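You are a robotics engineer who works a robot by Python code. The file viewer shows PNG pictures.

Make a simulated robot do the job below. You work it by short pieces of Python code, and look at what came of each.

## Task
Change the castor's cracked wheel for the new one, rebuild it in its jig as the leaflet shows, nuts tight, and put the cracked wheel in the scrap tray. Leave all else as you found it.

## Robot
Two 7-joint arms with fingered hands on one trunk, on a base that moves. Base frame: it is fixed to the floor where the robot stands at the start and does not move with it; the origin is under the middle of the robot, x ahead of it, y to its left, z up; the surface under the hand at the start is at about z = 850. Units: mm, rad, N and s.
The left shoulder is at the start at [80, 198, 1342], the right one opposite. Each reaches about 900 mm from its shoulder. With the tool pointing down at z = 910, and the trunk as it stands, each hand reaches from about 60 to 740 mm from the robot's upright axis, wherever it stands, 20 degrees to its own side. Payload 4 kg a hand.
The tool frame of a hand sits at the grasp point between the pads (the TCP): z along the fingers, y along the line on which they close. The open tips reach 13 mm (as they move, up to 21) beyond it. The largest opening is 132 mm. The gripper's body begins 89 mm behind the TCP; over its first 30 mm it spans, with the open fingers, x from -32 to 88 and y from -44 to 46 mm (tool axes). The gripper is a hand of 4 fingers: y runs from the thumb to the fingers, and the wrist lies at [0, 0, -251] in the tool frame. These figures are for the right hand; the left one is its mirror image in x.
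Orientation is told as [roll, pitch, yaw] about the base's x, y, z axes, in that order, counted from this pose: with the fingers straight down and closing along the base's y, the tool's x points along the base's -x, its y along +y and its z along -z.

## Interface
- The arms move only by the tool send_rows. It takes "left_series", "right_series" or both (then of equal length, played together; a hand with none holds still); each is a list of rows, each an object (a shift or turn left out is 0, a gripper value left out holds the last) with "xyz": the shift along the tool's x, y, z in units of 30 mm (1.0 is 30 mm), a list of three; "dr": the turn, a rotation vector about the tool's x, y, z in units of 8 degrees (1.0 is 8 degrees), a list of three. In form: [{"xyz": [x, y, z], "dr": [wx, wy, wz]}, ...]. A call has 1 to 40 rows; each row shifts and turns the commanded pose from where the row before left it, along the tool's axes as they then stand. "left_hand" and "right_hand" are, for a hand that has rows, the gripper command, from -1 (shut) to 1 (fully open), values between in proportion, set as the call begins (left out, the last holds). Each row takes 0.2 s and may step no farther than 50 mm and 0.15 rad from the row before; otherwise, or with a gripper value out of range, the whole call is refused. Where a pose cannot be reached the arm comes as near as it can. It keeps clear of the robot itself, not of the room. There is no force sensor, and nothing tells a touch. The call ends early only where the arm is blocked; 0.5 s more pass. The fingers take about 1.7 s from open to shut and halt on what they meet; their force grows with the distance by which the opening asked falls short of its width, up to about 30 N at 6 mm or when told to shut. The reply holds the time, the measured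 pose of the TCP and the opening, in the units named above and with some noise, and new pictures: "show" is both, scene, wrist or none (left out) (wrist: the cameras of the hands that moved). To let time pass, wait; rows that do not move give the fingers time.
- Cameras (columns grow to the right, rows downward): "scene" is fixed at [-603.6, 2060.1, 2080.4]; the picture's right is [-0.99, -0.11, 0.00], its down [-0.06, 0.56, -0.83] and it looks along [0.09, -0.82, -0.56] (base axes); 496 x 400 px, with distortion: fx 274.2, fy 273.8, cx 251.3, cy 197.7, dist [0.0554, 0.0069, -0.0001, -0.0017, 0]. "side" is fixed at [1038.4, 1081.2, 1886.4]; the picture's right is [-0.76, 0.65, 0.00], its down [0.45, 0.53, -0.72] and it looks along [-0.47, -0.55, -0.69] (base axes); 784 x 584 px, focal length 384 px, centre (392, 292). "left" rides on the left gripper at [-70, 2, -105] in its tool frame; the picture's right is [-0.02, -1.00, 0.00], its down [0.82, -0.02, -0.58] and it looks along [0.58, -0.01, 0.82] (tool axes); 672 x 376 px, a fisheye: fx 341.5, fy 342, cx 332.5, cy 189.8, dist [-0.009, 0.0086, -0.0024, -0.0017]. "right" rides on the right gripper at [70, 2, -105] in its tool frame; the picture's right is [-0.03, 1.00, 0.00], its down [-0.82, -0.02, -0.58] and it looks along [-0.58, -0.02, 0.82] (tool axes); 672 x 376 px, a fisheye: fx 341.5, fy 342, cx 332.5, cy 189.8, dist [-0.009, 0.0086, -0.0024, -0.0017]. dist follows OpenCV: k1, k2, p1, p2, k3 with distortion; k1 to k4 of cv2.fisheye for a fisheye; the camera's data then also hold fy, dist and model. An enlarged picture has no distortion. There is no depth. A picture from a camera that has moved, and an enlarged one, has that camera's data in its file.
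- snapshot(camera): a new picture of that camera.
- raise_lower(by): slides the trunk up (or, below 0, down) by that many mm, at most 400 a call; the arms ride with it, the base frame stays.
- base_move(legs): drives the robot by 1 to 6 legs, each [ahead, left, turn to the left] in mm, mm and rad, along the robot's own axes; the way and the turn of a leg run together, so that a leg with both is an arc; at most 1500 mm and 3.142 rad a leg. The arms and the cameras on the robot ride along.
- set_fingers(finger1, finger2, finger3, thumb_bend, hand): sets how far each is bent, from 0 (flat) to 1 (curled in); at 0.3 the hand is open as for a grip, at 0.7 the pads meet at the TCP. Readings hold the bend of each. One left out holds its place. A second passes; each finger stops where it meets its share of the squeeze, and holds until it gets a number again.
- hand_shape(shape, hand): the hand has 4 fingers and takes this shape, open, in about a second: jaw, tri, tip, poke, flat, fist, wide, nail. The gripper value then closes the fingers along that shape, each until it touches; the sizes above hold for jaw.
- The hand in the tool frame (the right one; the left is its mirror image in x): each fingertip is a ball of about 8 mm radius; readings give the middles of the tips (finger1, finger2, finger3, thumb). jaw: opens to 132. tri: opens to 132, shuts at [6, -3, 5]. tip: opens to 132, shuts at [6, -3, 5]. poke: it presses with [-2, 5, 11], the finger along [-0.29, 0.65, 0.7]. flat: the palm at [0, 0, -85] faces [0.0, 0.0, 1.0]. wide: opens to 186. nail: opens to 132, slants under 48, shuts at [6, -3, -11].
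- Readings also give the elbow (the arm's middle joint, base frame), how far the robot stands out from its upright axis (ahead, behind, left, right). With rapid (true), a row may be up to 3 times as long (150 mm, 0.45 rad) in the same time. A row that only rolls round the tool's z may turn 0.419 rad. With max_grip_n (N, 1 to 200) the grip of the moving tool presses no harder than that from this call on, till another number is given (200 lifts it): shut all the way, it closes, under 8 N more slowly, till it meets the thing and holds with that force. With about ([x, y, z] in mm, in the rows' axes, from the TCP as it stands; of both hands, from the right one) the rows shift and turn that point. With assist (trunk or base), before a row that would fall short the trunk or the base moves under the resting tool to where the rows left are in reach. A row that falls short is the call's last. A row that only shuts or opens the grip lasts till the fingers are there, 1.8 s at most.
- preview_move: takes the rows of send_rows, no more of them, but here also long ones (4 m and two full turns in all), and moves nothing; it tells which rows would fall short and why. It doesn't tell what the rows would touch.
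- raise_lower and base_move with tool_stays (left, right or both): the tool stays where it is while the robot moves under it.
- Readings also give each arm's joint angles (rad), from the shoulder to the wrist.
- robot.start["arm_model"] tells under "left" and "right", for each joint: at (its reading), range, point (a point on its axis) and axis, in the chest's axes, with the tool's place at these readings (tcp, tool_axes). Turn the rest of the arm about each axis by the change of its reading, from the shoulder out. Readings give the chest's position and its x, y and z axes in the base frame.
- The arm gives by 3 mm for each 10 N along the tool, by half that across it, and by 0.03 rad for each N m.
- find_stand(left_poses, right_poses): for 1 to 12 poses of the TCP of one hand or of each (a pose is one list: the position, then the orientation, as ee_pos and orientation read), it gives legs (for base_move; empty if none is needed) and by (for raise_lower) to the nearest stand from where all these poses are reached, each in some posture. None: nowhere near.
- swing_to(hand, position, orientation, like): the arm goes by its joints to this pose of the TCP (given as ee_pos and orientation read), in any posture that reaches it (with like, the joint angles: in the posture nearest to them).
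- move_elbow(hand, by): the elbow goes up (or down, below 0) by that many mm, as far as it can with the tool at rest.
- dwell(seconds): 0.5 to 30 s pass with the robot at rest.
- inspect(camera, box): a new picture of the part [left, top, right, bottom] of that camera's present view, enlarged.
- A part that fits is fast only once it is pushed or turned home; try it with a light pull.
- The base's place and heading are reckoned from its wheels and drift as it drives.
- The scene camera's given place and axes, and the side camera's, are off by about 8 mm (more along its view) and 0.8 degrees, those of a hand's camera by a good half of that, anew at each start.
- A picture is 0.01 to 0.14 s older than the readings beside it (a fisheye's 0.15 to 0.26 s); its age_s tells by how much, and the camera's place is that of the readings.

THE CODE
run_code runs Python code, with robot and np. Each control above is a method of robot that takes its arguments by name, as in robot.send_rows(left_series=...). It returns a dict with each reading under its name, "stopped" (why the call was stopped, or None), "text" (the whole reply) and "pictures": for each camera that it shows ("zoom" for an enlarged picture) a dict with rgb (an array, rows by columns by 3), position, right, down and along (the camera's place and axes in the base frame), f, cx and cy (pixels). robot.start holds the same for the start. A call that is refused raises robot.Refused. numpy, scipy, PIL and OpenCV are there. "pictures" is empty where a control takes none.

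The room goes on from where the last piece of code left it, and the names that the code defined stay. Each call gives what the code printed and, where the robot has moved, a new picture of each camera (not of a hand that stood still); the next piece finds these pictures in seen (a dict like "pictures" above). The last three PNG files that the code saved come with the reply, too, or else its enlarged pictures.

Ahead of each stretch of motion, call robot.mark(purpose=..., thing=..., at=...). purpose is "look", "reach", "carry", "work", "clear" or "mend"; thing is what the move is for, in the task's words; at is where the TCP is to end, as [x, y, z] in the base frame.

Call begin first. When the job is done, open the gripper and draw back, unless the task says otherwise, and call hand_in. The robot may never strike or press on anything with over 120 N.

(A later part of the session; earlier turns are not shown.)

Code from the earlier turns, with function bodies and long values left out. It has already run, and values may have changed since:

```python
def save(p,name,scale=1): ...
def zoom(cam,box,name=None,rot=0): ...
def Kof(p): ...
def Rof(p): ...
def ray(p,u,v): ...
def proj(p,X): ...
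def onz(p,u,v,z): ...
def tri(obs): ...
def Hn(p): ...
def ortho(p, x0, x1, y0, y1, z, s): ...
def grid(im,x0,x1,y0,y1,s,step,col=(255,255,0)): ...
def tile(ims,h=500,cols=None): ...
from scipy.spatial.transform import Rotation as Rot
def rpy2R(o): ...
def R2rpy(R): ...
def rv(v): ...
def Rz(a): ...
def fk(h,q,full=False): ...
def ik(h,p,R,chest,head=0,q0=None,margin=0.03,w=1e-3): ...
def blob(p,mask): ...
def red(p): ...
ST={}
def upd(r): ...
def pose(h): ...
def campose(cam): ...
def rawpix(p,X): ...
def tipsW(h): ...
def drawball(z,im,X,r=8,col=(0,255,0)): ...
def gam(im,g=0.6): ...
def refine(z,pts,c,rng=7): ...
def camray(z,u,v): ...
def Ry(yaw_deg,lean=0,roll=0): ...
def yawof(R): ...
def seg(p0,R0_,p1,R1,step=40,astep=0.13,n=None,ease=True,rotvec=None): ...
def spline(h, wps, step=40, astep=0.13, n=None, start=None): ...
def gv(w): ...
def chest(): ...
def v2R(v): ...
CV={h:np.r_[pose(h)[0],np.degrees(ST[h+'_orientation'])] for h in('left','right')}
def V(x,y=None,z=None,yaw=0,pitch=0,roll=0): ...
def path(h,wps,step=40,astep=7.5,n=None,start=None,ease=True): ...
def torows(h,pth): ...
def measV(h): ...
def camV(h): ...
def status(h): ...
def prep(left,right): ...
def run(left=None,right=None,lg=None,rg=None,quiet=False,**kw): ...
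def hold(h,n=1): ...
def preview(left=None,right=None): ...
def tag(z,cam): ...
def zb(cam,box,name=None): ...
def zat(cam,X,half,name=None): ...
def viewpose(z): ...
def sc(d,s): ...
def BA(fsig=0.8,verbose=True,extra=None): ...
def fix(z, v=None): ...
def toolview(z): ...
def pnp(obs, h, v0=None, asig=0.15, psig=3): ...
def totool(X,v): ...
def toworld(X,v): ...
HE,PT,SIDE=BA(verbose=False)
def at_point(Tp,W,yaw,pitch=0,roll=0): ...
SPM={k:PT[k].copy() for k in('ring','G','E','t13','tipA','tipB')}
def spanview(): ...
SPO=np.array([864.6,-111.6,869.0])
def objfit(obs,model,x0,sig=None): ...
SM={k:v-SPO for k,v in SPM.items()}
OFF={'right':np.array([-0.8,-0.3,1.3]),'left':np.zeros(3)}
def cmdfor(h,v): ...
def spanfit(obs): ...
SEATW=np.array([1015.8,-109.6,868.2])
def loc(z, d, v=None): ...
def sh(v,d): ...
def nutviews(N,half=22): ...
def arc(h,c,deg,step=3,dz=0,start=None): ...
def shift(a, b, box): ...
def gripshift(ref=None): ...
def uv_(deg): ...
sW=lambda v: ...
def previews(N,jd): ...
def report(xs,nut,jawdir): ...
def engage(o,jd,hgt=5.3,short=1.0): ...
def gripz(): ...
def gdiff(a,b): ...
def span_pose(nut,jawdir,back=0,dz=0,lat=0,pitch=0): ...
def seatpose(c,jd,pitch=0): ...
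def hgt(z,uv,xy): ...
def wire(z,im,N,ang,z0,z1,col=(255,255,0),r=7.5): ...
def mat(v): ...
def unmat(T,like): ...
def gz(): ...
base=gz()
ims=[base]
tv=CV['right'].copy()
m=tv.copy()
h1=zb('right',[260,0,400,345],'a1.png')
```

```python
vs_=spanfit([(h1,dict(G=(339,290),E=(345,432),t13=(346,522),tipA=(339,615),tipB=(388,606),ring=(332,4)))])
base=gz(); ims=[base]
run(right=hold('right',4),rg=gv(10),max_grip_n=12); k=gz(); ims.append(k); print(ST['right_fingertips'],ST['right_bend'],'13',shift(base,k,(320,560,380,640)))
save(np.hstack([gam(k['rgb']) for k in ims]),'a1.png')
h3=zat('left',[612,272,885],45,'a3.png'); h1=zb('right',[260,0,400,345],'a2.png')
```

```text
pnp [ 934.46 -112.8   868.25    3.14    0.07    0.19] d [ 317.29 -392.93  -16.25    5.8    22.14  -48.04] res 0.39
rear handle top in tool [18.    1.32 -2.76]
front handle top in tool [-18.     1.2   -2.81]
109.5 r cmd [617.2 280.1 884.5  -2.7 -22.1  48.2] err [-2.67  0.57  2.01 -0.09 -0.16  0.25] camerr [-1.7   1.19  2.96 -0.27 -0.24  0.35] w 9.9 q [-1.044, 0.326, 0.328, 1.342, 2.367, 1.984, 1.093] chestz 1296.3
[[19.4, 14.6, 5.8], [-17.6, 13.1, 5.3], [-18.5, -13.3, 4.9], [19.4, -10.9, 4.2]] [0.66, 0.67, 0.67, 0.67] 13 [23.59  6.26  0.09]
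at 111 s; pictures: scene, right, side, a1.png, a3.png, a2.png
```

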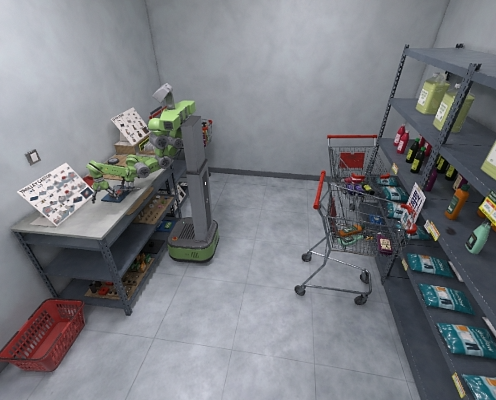

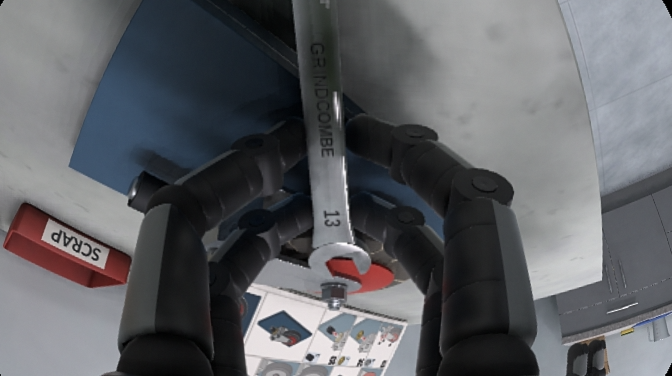

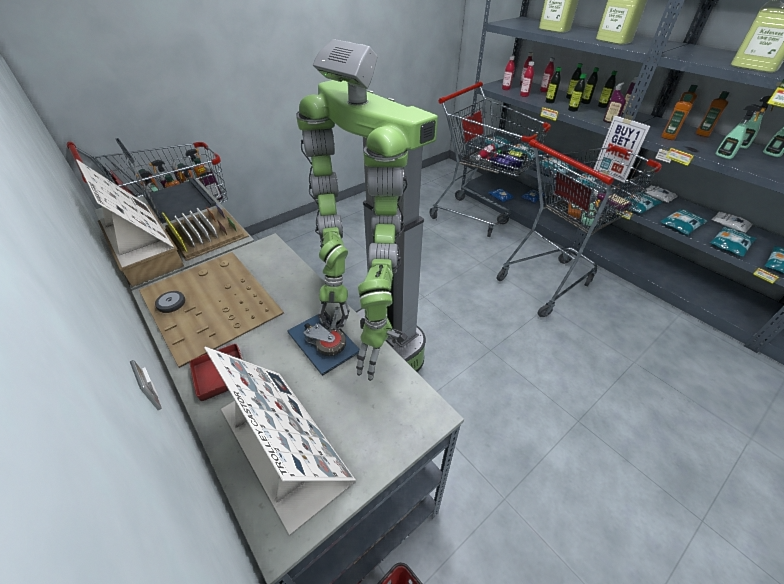

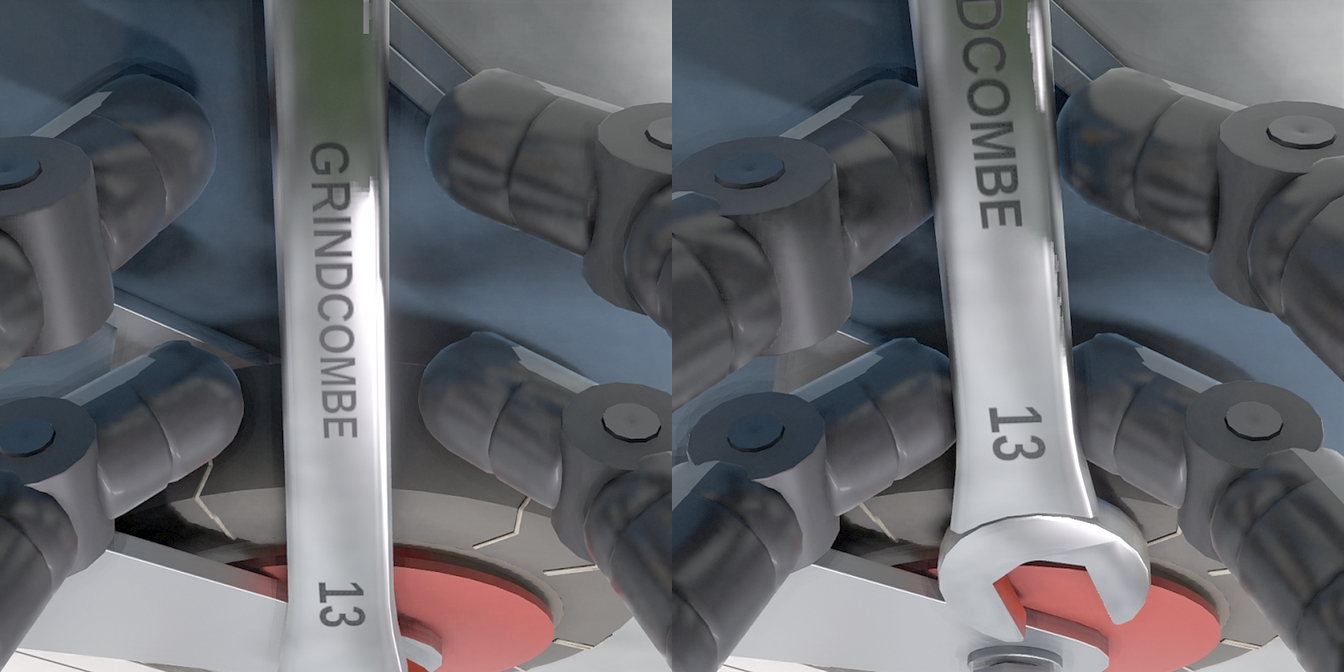

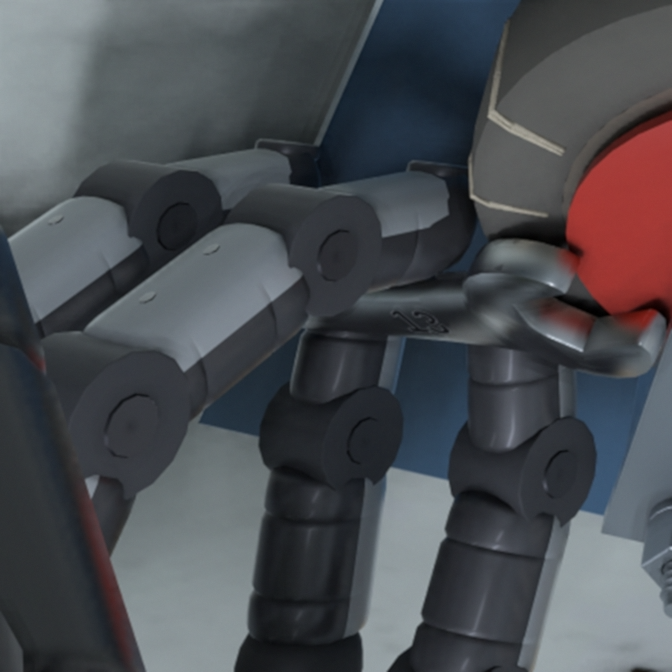

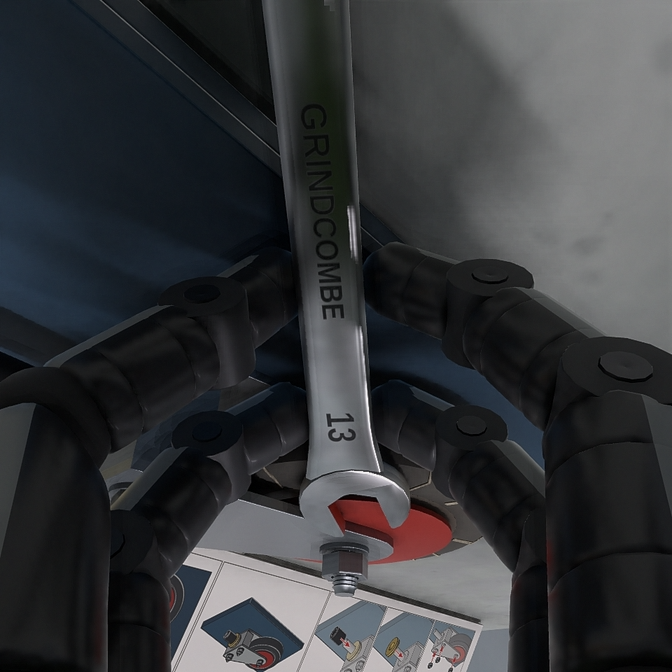

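```python
def spanfit(obs,x0=930):
    o=[(z,{tuple(SPM[k]):uv for k,uv in d.items()}) for z,d in obs]
    v=pnp(o,'right',v0=np.array([x0,-112,871.0,0,0,-.5]),asig=4,psig=15)
    for nm,x in(('rear',v[0]-18),('front',v[0]+18)): print(nm,'s',round(x-SPO[0],1),'handle top in tool',totool([x,-111.7,871.1],v).round(2))
    return v
vs_=spanfit([(h1,dict(G=(315,115),E=(332,312),t13=(340,428),tipA=(342,537),tipB=(394,528),cA=(328,504),cB=(379,497)))],965)
va=(CV['right']+np.r_[-2,.3,2.3,0,-.2,0.3]);Tw=mat(va)@np.linalg.inv(mat(vs_))
for s in (0,40,83,120,150): print(s,(Tw@np.r_[SPO+[s,0,0],1])[:3].round(1))
print(np.degrees(Rot.from_matrix(Tw[:3,:3]).as_euler('xyz')))
h2=zat('side',[595,255,880],80,'a2.png'); h4=zat('scene',[600,260,880],100,'a1.png'); h3=zat('left',[595,255,880],70,'a3.png')
```

```text
pnp [ 969.86 -112.2   865.83   -1.24   -4.35   -2.  ] d [ 352.7  -392.33  -18.66    1.42   17.71  -50.22] res 0.72
rear s 87.3 handle top in tool [17.55 -0.27 -6.62]
front s 123.3 handle top in tool [-18.32   1.05  -3.91]
0 [550.3 202.8 857.5]
40 [574.5 232.2 869.8]
83 [600.5 263.8 883. ]
120 [622.9 291.  894.3]
150 [641.1 313.  903.5]
[ -2.02239513 -17.85610991  50.51060466]
at 111 s; pictures: a2.png, a1.png, a3.png
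```

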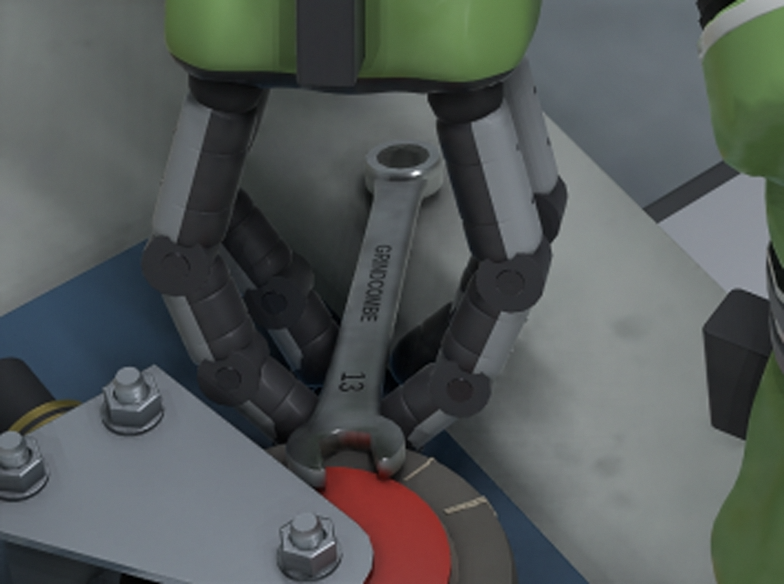

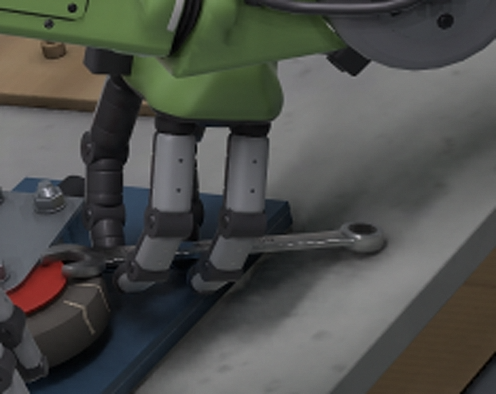

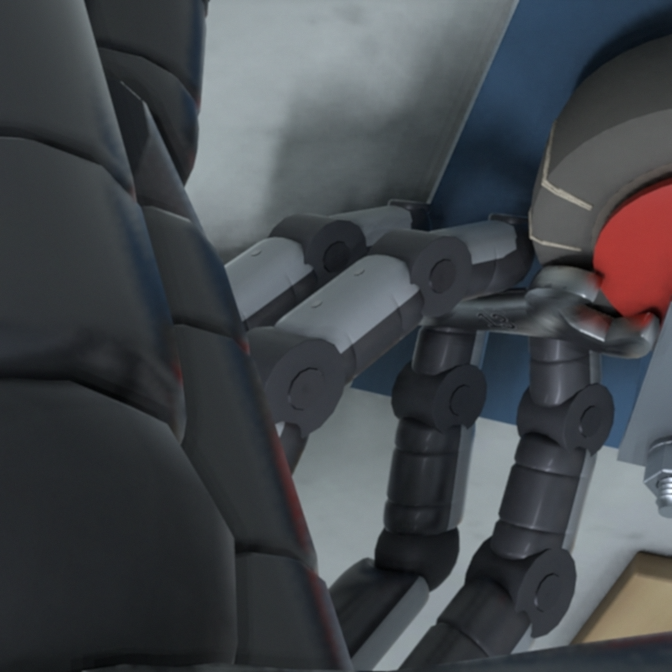

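```python
robot.mark(purpose='reach',thing='the nuts',at=CV['left'][:3].round().tolist())
r=upd(robot.hand_shape(shape='nail',hand='left')); print(ST['left_fingertips'],ST['left_bend'],ST['left_grip_width'])
run(left=hold('left'),lg=gv(24)); print(ST['left_fingertips'],ST['left_bend'])
z=zb('left',[200,40,470,376]); im=gam(z['rgb']); zz=toolview(z)
for T in ST['left_fingertips']: drawball(zz,im,np.array(T))
save(im,'a1.png')
a=zat('side',CV['left'][:3]+[0,0,25],75); b_=zat('scene',CV['left'][:3]+[0,0,25],90)
save(tile([gam(a['rgb']),gam(b_['rgb'])],600),'a2.png')
```

```text
[[-17.9, 73.7, 5.6], [18.1, 74.2, 4.6], [17.6, -73.7, 5.7], [-18.2, -74.7, 5.1]] [0.3, 0.3, 0.3, 0.3] 132.0
114.3 l cmd [ 620.  530.  962.    0.    0. -248.] err [ 1.1  -0.6   1.1   0.06  0.06 -0.33] camerr [ 0.94 -1.72  1.47  0.04  0.06 -0.27] w 23.0 q [0.805, 0.005, 1.201, 0.859, 1.316, -2.882, -2.251] chestz 1296.3
[[-18.2, 16.7, -11.3], [18.1, 16.5, -12.0], [18.2, -16.8, -11.6], [-17.7, -20.2, -11.4]] [0.7, 0.7, 0.7, 0.52]
at 115 s; pictures: scene, left, side, a1.png, a2.png
```

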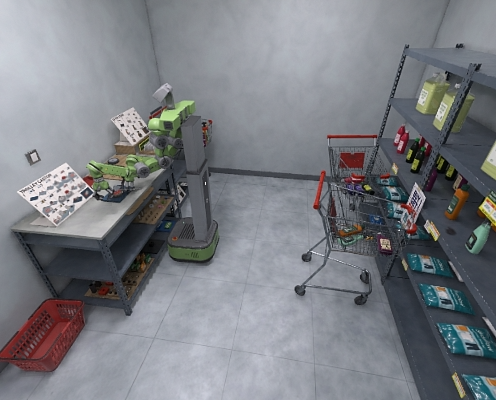

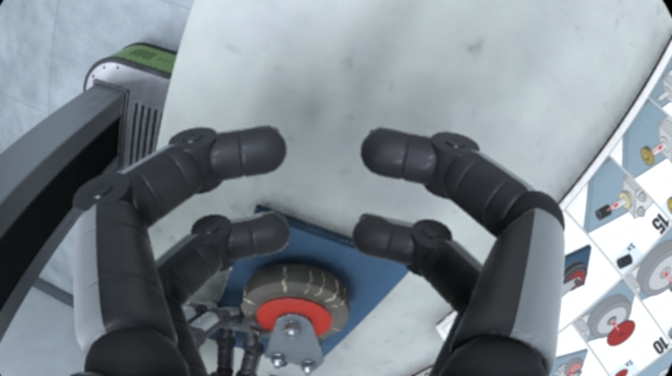

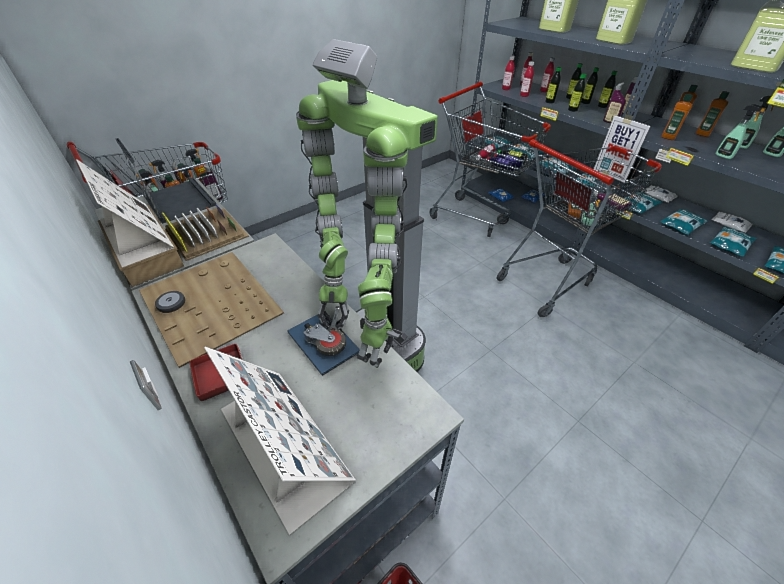

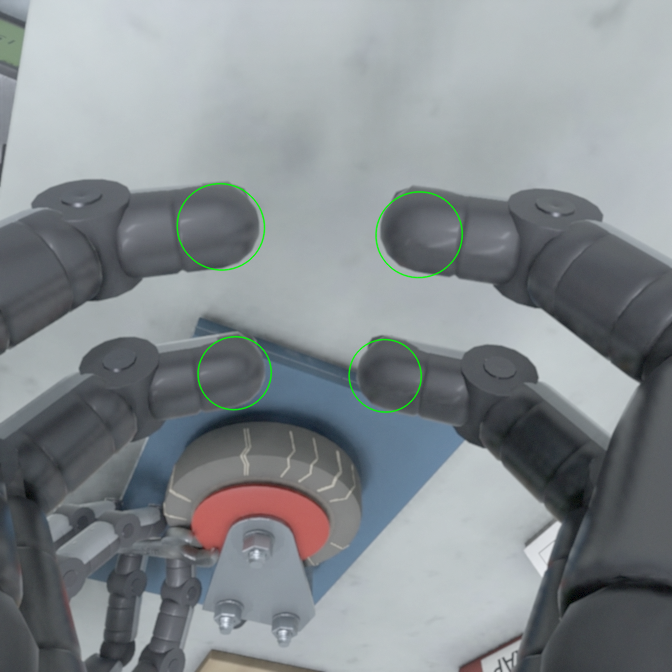

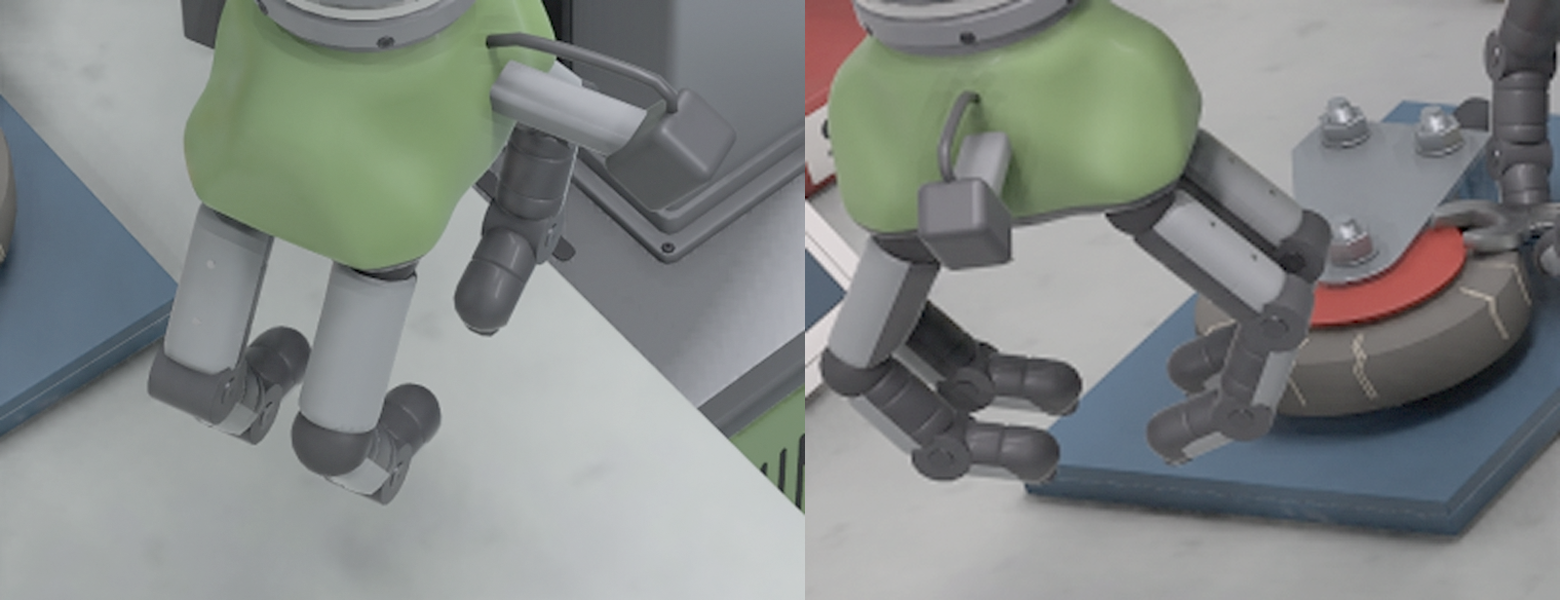

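```python
robot.mark(purpose='mend',thing='the spanner, to be gripped with the nails',at=[590,250,950])
v0=CV['right'].copy(); a=sh(v0,-8*uv_(50)+[0,0,2]); b_=sh(a,-14*uv_(50)+[0,0,28]); c=V(585,245,952,50.5,-17.9,-1)
run(right=[sh(v0,-4*uv_(50)+[0,0,1]),a,a],rg=gv(22))
run(right=path('right',[b_,c],step=14))
r=upd(robot.hand_shape(shape='nail',hand='right'))
run(right=hold('right'),rg=gv(26)); print(ST['right_fingertips'])
h1=zb('right',[240,0,420,300],'a1.png'); h2=zat('side',[595,255,880],80,'a2.png'); h3=zat('left',[595,255,880],70,'a3.png')
```

```text
116.2 r cmd [612.  274.  886.5  -2.7 -22.1  48.2] err [-3.33 -1.6   1.41 -0.26 -0.11  0.36] camerr [-1.19 -1.18  1.82 -0.29 -0.17  0.35] w 25.6 q [-1.045, 0.291, 0.344, 1.377, 2.351, 2.007, 1.08] chestz 1296.3
118.0 r cmd [585.  245.  952.   -1.  -17.9  50.5] err [-1.2   1.    0.6  -0.15 -0.26 -0.02] camerr [-0.2  -0.02 -0.65 -0.1  -0.17 -0.21] w 21.3 q [-1.035, 0.204, 0.578, 1.428, 2.136, 2.435, 0.759] chestz 1296.3
121.7 r cmd [585.  245.  952.   -1.  -17.9  50.5] err [-1.2   1.4   0.5  -0.09  0.02 -0.08] camerr [-0.16  0.35 -0.73 -0.11 -0.13 -0.18] w 24.6 q [-1.035, 0.204, 0.578, 1.426, 2.135, 2.435, 0.759] chestz 1296.3
[[17.7, 19.3, -10.8], [-18.4, 21.0, -10.2], [-18.4, -20.7, -11.0], [18.9, -20.8, -10.4]]
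at 122 s; pictures: scene, right, side, a1.png, a2.png, a3.png
```

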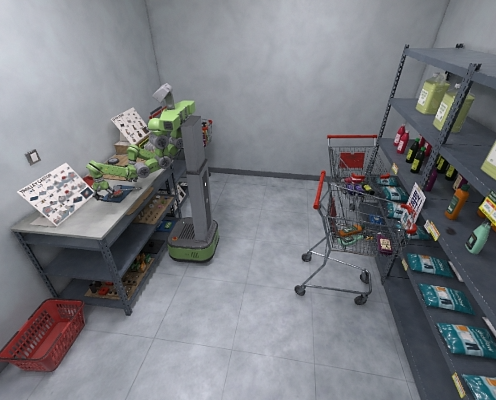

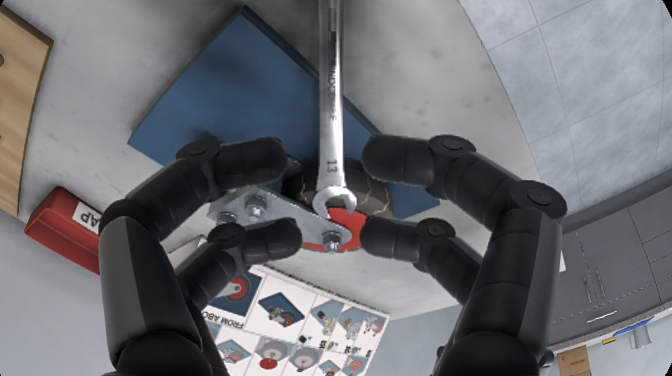

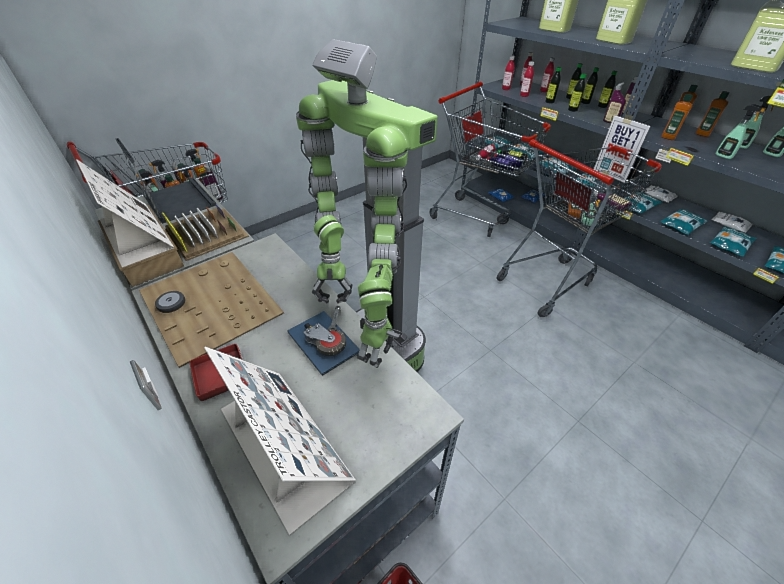

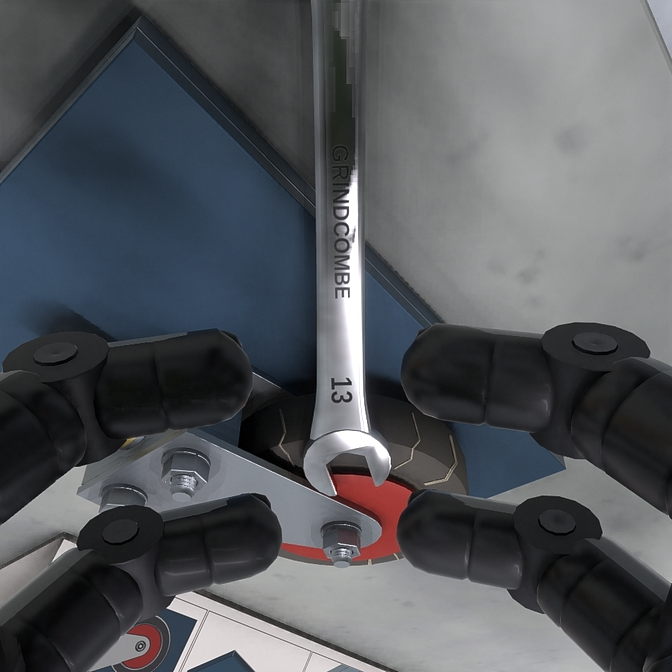

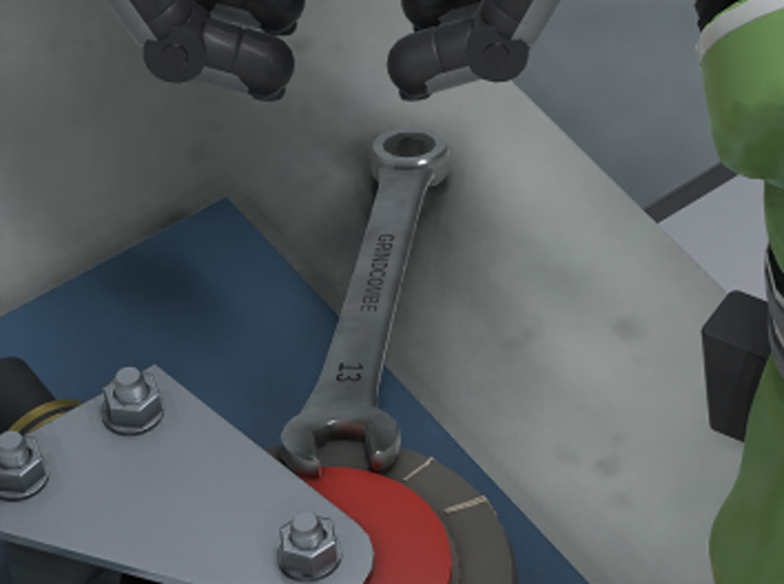

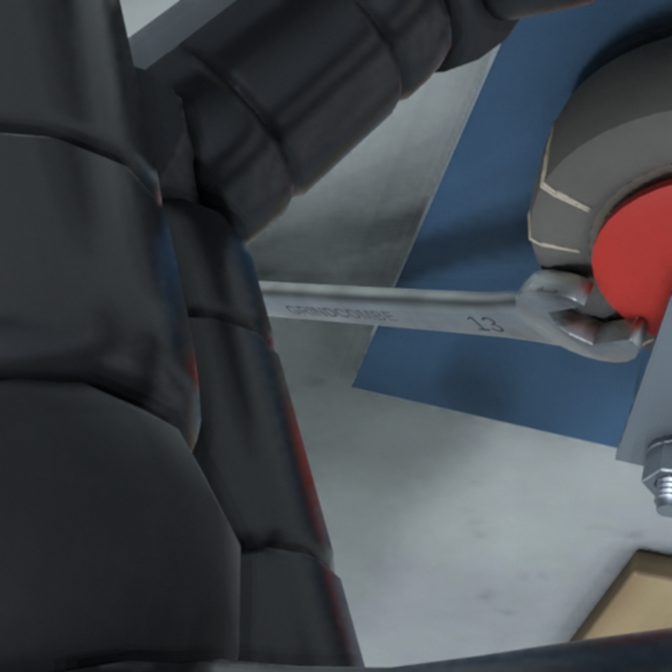

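```python
va=CV['right']+np.r_[-0.8,.4,0.2,-.1,0,-.1]
zr=loc(h1,dict(A=(343,564),B=(182,496),j1=(137,26)),va);zs_=loc(h2,dict(A=(307,523),B=(128,376),C=(11,442),pl1=(155,366),j1=(227,198)));zl_=loc(h3,dict(j1=(352,387),pl1=(616,459)))
xs=objfit([(zr,dict(G=(340,153),E=(343,294),t13=(341,390),tipA=(334,496),tipB=(377,490),cA=(325,466),cB=(364,461))),(zl_,dict(t13=(485,325),G=(293,311),E=(390,317))),(zs_,dict(ring=(410,145),G=(385,238),t13=(349,372),E=(368,309)))],SM,[548,200,857,0,-18,50])
Rs=Rot.from_euler('xyz',xs[3:],degrees=True).as_matrix()
for s in (0,62,80,98,150): print(s,(xs[:3]+Rs@[s,0,0]).round(1))
OFF['right']=np.array([-1.5,-0.6,0.4])
tv=cmdfor('right',at_point([0,0,-7.5],xs[:3]+Rs@[81,0,0],xs[5],xs[4],np.clip(xs[3],-3,3))); up=tv.copy(); up[:3]-=v2R(tv)[:,2]*20; print(tv.round(1))
robot.mark(purpose='mend',thing='the spanner, gripped with the nails',at=tv[:3].round().tolist())
run(right=path('right',[up,tv],step=9)); print(ST['right_fingertips'])
h1=zb('right',[260,0,400,345],'a1.png'); h2=zat('side',[600,262,880],55,'a2.png'); h3=zat('left',[600,262,880],45,'a3.png')
```

```text
loc right [ 2.3  0.4 -1.8] [ 0.12  0.04 -0.22] res 0.21
 loc side [-0.9 -1.  -1.4] [0.07 0.11 0.13] res 0.66
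 loc left [-2.2 -3.5 -1. ] [-0.11  0.13  0.  ] res 0.24
obj [544.9  201.27 858.73   1.69 -17.28  48.44] res 5.4
0 [544.9 201.3 858.7]
62 [584.2 245.6 877.1]
80 [595.6 258.4 882.5]
98 [607.  271.3 887.8]
150 [639.9 308.4 903.3]
[599.  261.6 875.2   1.7 -17.3  48.4]
124.1 r cmd [599.  261.6 875.2   1.7 -17.3  48.4] err [-0.62  0.04 -1.43 -0.2   0.03  0.03] camerr [ 1.33 -0.99  0.56 -0.23 -0.1   0.04] w 25.3 q [-1.005, 0.284, 0.349, 1.365, 2.409, 2.091, 1.004] chestz 1296.3
[[18.3, 20.6, -11.0], [-18.1, 20.8, -10.3], [-18.0, -20.4, -11.6], [18.9, -20.8, -10.4]]
at 124 s; pictures: scene, right, side, a1.png, a2.png, a3.png
```

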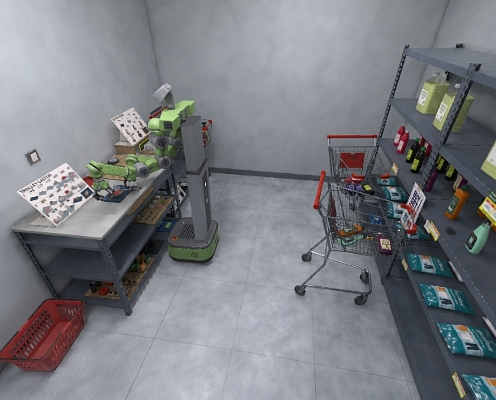

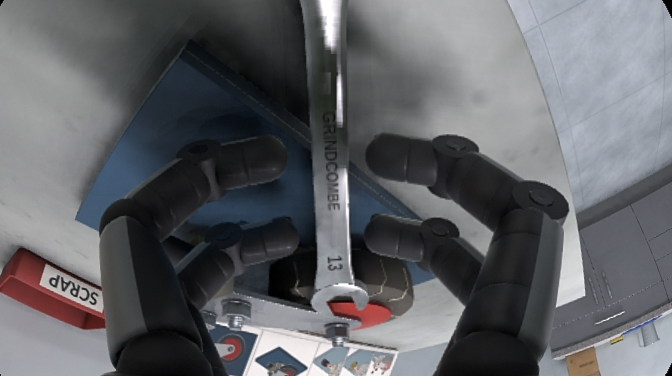

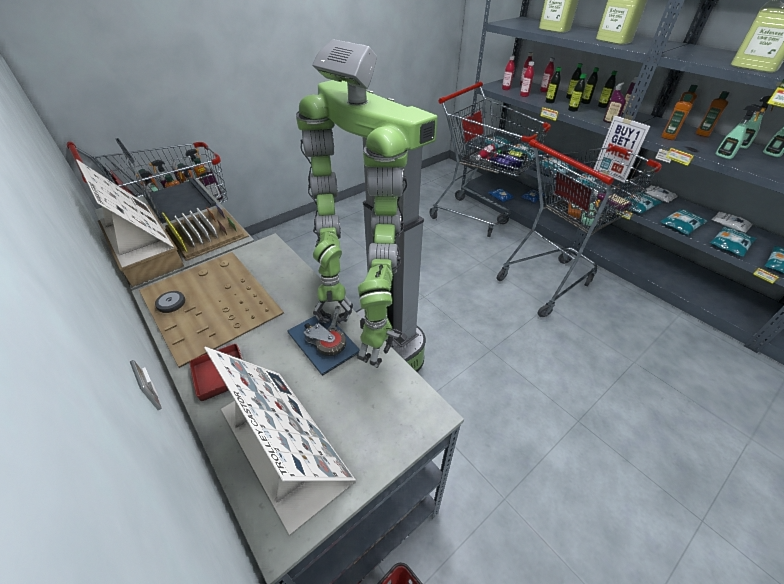

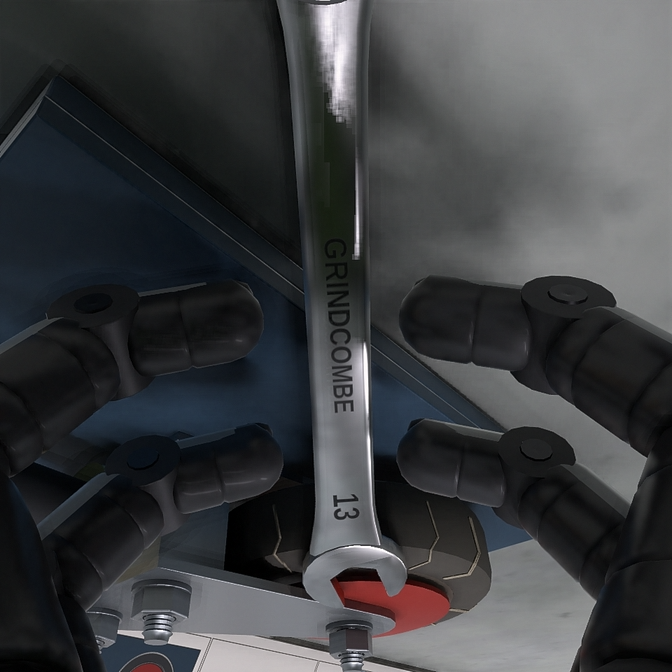

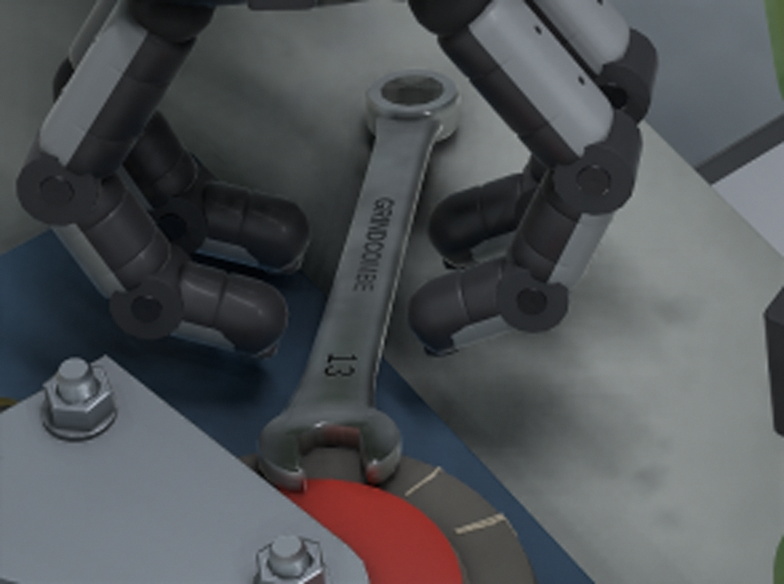

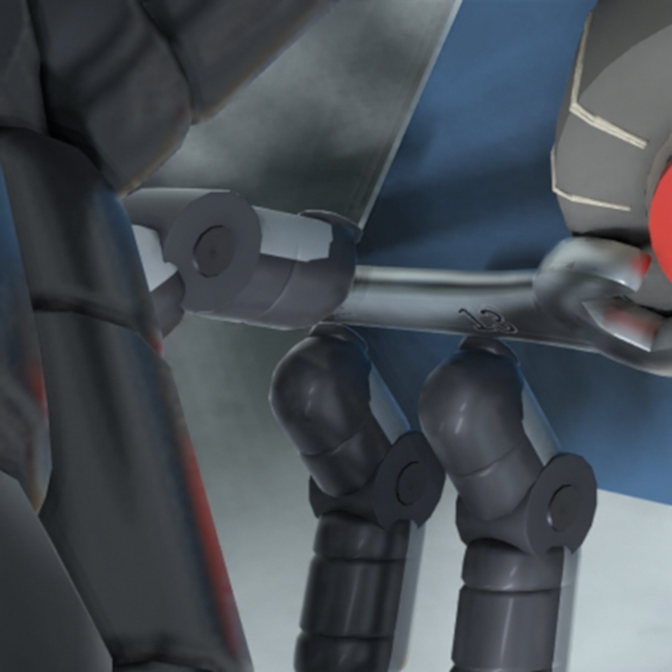

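```python
import inspect as _i
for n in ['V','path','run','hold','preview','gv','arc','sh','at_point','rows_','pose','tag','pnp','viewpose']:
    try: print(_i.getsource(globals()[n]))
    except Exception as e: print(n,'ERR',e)
print(SPM,SPO,SEATW,PT,OFF)
print(status('right'));print(status('left'))
print({k:v for k,v in ST.items()})
s=robot.snapshot(camera='side')['pictures']['side'];save(s,'a1.png',1.5)
s=robot.snapshot(camera='right')['pictures']['right'];save(s,'a2.png',1.5)
s=robot.snapshot(camera='left')['pictures']['left'];save(s,'a3.png',1.5)
```

```text
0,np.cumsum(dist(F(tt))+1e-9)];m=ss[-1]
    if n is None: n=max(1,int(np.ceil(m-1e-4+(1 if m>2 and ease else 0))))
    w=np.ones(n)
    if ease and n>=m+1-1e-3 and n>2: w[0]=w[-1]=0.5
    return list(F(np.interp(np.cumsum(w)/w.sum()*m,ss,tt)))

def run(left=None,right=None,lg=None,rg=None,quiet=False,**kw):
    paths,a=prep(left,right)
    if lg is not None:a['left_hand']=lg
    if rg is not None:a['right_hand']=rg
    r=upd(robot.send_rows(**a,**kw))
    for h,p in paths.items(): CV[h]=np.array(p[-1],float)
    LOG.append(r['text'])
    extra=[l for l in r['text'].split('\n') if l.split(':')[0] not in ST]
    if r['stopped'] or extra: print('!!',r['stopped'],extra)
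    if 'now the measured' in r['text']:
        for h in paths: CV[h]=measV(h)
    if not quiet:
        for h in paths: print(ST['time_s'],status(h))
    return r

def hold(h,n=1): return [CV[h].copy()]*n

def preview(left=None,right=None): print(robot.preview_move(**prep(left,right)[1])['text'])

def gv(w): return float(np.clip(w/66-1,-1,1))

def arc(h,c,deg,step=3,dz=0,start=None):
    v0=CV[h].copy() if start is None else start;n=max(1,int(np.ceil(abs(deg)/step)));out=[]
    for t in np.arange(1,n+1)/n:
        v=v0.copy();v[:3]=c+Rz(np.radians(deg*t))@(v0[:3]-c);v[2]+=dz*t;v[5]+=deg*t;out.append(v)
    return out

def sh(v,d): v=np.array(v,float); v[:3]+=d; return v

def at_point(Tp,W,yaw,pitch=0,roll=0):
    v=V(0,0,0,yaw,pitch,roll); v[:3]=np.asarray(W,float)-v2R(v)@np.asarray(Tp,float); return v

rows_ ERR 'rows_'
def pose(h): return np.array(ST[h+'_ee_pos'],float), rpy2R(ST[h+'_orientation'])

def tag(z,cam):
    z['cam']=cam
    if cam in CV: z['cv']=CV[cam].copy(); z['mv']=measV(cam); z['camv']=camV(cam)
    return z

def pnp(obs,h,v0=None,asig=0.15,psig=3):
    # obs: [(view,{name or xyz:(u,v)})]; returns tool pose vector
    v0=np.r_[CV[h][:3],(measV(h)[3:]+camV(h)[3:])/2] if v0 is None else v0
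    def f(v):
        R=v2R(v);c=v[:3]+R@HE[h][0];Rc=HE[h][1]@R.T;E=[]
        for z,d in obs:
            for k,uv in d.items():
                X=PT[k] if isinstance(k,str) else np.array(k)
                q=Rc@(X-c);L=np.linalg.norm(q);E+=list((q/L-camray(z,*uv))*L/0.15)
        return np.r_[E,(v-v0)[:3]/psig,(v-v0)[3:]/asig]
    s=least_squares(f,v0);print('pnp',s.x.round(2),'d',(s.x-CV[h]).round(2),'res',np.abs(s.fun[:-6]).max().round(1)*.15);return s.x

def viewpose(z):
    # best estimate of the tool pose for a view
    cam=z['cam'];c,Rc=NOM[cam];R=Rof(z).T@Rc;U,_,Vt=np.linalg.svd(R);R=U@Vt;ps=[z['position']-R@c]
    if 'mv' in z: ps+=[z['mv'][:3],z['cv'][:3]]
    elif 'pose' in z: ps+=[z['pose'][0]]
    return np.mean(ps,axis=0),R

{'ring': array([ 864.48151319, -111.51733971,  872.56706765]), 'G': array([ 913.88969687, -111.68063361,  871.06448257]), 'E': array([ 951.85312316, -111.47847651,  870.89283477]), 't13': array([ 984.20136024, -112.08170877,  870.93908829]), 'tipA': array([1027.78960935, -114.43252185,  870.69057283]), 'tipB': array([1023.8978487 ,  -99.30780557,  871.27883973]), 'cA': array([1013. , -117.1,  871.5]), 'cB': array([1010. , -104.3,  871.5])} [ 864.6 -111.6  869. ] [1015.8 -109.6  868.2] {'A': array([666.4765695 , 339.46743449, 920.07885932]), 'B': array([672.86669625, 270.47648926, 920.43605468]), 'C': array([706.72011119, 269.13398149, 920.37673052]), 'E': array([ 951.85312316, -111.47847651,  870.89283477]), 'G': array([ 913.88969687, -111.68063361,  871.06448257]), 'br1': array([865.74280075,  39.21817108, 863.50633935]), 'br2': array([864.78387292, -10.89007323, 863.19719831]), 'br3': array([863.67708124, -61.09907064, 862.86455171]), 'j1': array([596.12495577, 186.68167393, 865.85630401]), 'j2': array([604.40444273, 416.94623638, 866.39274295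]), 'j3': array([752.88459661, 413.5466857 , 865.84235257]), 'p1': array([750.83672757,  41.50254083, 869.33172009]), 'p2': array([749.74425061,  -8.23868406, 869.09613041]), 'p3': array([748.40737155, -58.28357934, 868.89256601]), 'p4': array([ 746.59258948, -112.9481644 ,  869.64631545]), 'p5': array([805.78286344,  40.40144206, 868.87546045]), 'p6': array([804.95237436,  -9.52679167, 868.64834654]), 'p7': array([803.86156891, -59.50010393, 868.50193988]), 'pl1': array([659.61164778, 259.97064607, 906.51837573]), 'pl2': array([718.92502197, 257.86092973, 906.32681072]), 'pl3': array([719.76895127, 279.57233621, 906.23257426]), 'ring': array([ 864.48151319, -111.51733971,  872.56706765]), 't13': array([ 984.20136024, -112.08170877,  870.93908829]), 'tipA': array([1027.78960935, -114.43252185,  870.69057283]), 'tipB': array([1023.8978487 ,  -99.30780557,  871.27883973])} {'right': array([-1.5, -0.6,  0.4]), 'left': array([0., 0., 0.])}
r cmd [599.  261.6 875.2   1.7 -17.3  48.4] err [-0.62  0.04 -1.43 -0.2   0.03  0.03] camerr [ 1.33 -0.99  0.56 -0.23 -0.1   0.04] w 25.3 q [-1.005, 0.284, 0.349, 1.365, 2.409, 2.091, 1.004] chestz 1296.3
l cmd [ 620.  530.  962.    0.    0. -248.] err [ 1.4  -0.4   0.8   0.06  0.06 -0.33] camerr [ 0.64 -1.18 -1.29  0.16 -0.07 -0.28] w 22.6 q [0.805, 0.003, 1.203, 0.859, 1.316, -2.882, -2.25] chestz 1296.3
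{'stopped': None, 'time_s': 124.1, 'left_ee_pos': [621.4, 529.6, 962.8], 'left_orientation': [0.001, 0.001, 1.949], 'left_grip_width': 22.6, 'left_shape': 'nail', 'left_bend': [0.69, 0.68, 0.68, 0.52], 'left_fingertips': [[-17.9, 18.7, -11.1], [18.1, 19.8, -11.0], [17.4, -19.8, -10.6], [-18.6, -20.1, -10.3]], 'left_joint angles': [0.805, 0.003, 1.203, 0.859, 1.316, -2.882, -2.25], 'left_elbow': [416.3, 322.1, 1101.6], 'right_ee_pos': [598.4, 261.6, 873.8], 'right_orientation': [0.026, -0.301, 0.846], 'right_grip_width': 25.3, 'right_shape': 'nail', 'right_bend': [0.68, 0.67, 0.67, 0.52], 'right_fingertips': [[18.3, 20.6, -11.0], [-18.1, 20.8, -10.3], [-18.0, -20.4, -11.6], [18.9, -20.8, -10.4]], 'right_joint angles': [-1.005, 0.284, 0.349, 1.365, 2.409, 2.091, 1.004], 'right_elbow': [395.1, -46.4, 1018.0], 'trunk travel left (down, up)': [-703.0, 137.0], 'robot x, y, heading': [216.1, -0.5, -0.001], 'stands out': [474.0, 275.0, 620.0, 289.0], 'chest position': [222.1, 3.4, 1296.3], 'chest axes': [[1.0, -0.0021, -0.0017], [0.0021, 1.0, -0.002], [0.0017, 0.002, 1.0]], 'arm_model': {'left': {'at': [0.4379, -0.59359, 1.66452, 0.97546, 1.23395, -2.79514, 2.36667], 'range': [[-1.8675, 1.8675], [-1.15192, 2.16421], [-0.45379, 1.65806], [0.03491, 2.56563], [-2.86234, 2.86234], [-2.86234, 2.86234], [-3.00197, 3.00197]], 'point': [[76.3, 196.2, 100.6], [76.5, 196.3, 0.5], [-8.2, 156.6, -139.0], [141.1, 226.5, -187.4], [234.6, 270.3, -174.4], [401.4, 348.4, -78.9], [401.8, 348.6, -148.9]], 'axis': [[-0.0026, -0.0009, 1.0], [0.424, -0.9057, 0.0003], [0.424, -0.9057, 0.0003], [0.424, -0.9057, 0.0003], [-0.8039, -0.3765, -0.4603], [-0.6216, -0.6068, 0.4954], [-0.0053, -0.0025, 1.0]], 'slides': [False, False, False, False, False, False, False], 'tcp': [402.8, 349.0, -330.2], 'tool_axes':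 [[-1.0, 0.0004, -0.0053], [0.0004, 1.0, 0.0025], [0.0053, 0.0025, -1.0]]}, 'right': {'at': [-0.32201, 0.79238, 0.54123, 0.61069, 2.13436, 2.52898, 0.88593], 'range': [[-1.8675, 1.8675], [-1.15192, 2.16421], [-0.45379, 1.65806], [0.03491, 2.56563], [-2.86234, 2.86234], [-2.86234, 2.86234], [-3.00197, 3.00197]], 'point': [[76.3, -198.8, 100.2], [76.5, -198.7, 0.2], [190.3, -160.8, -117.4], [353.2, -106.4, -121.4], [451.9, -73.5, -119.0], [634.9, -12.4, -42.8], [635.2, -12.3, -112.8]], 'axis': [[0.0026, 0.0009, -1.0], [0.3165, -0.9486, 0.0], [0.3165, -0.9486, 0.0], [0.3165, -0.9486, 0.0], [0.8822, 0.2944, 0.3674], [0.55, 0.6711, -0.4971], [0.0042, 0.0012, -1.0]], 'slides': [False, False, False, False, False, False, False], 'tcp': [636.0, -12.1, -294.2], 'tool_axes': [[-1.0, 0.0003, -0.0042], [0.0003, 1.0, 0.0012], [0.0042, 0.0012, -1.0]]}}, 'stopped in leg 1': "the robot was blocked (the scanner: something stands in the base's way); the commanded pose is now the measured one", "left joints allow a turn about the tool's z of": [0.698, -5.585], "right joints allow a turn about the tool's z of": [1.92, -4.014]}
at 124 s; pictures: a1.png, a2.png, a3.png
```

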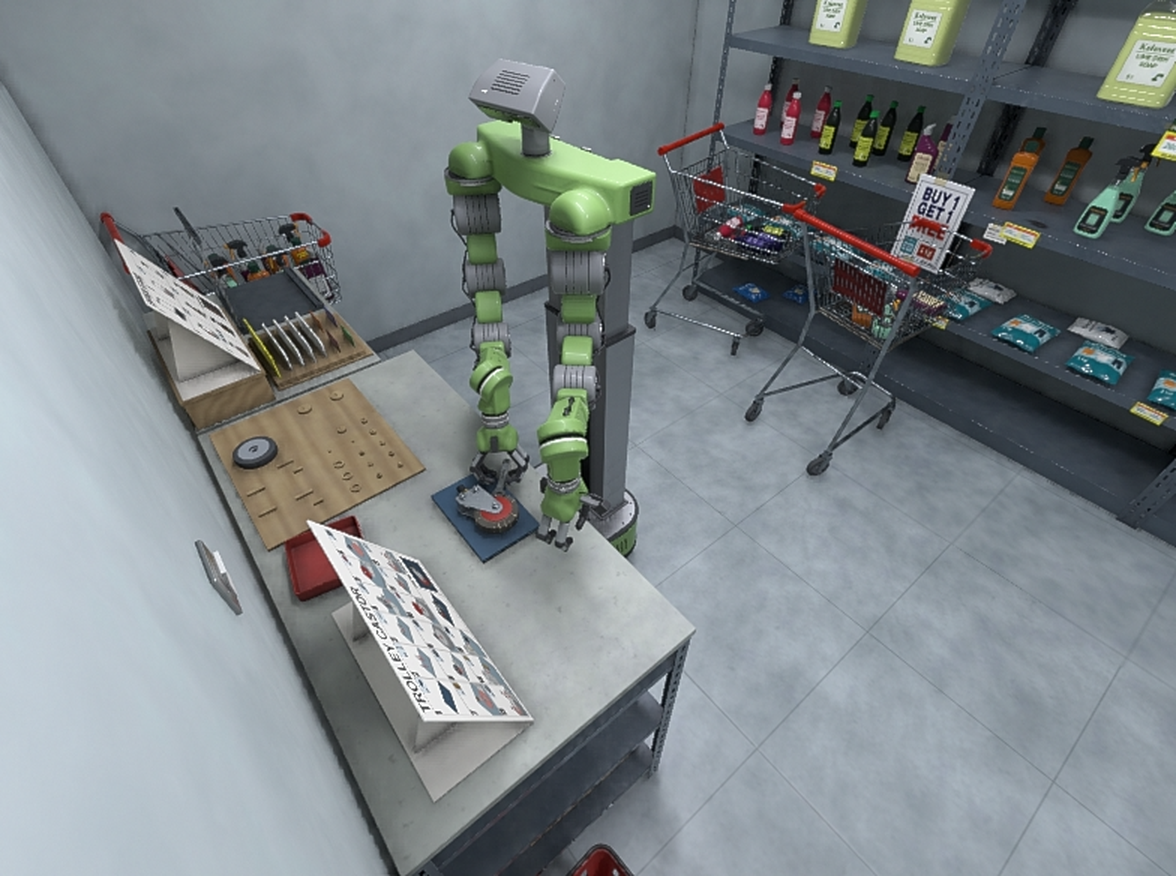

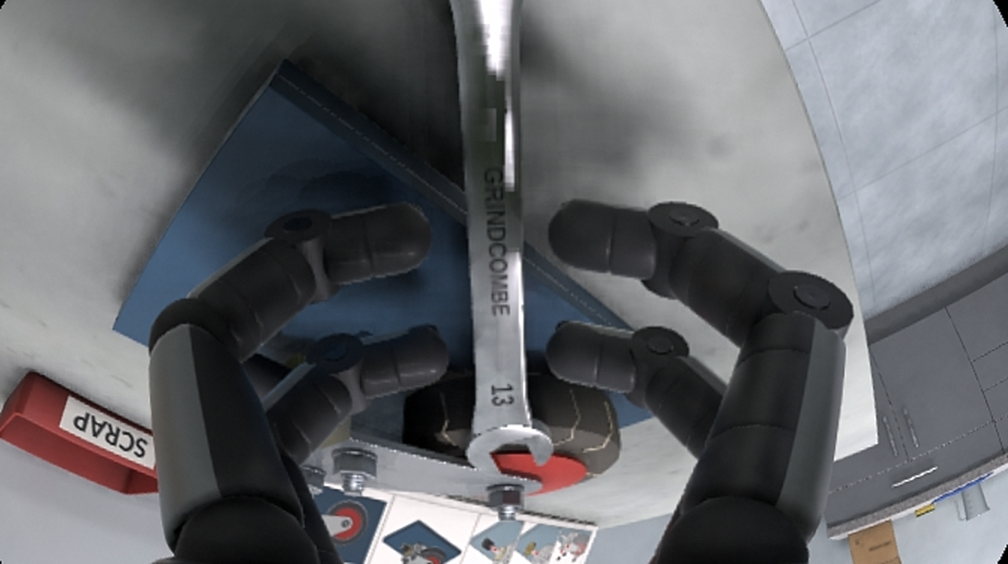

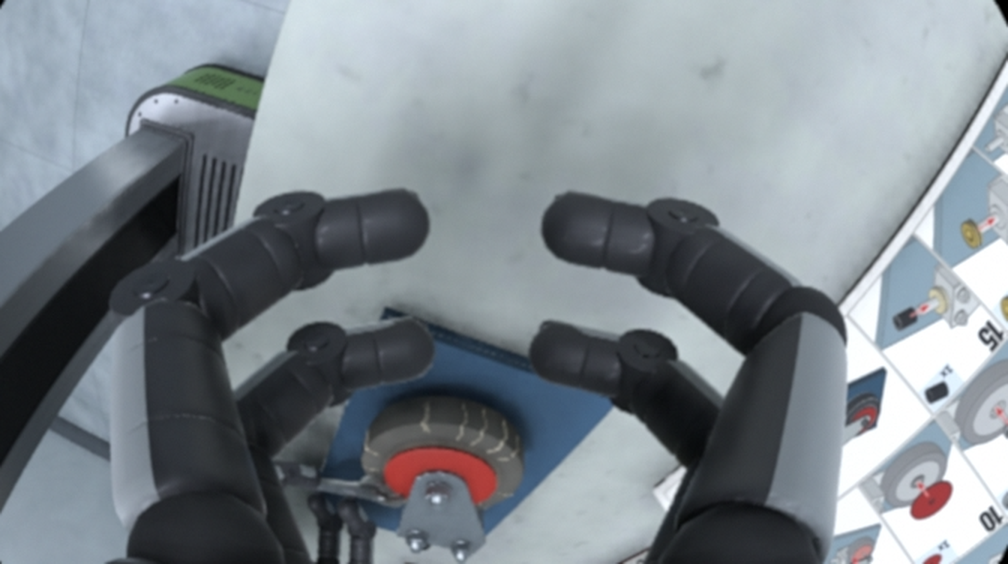

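```python
robot.mark(purpose='mend',thing='spanner',at=list(CV['right'][:3]))
run(right=hold('right',1),rg=-1,max_grip_n=8)
print(ST['right_fingertips'],ST['right_bend'])
h2=zb('right',[260,0,400,345]);s=zat('side',[600,260,880],70)
save(tile([gam(h2['rgb']),gam(s['rgb'])],700),'a1.png')
```

```text
125.5 r cmd [599.  261.6 875.2   1.7 -17.3  48.4] err [-0.72 -0.06  0.57 -0.15 -0.2  -0.09] camerr [ 1.05 -0.96  0.2  -0.22 -0.13  0.04] w 8.0 q [-1.005, 0.283, 0.351, 1.368, 2.409, 2.093, 1.004] chestz 1296.3
[[18.0, 11.1, -11.8], [-18.0, 11.0, -11.7], [-18.5, -12.2, -11.0], [18.6, -12.2, -12.0]] [0.73, 0.73, 0.73, 0.58]
at 126 s; pictures: scene, right, side, a1.png
```

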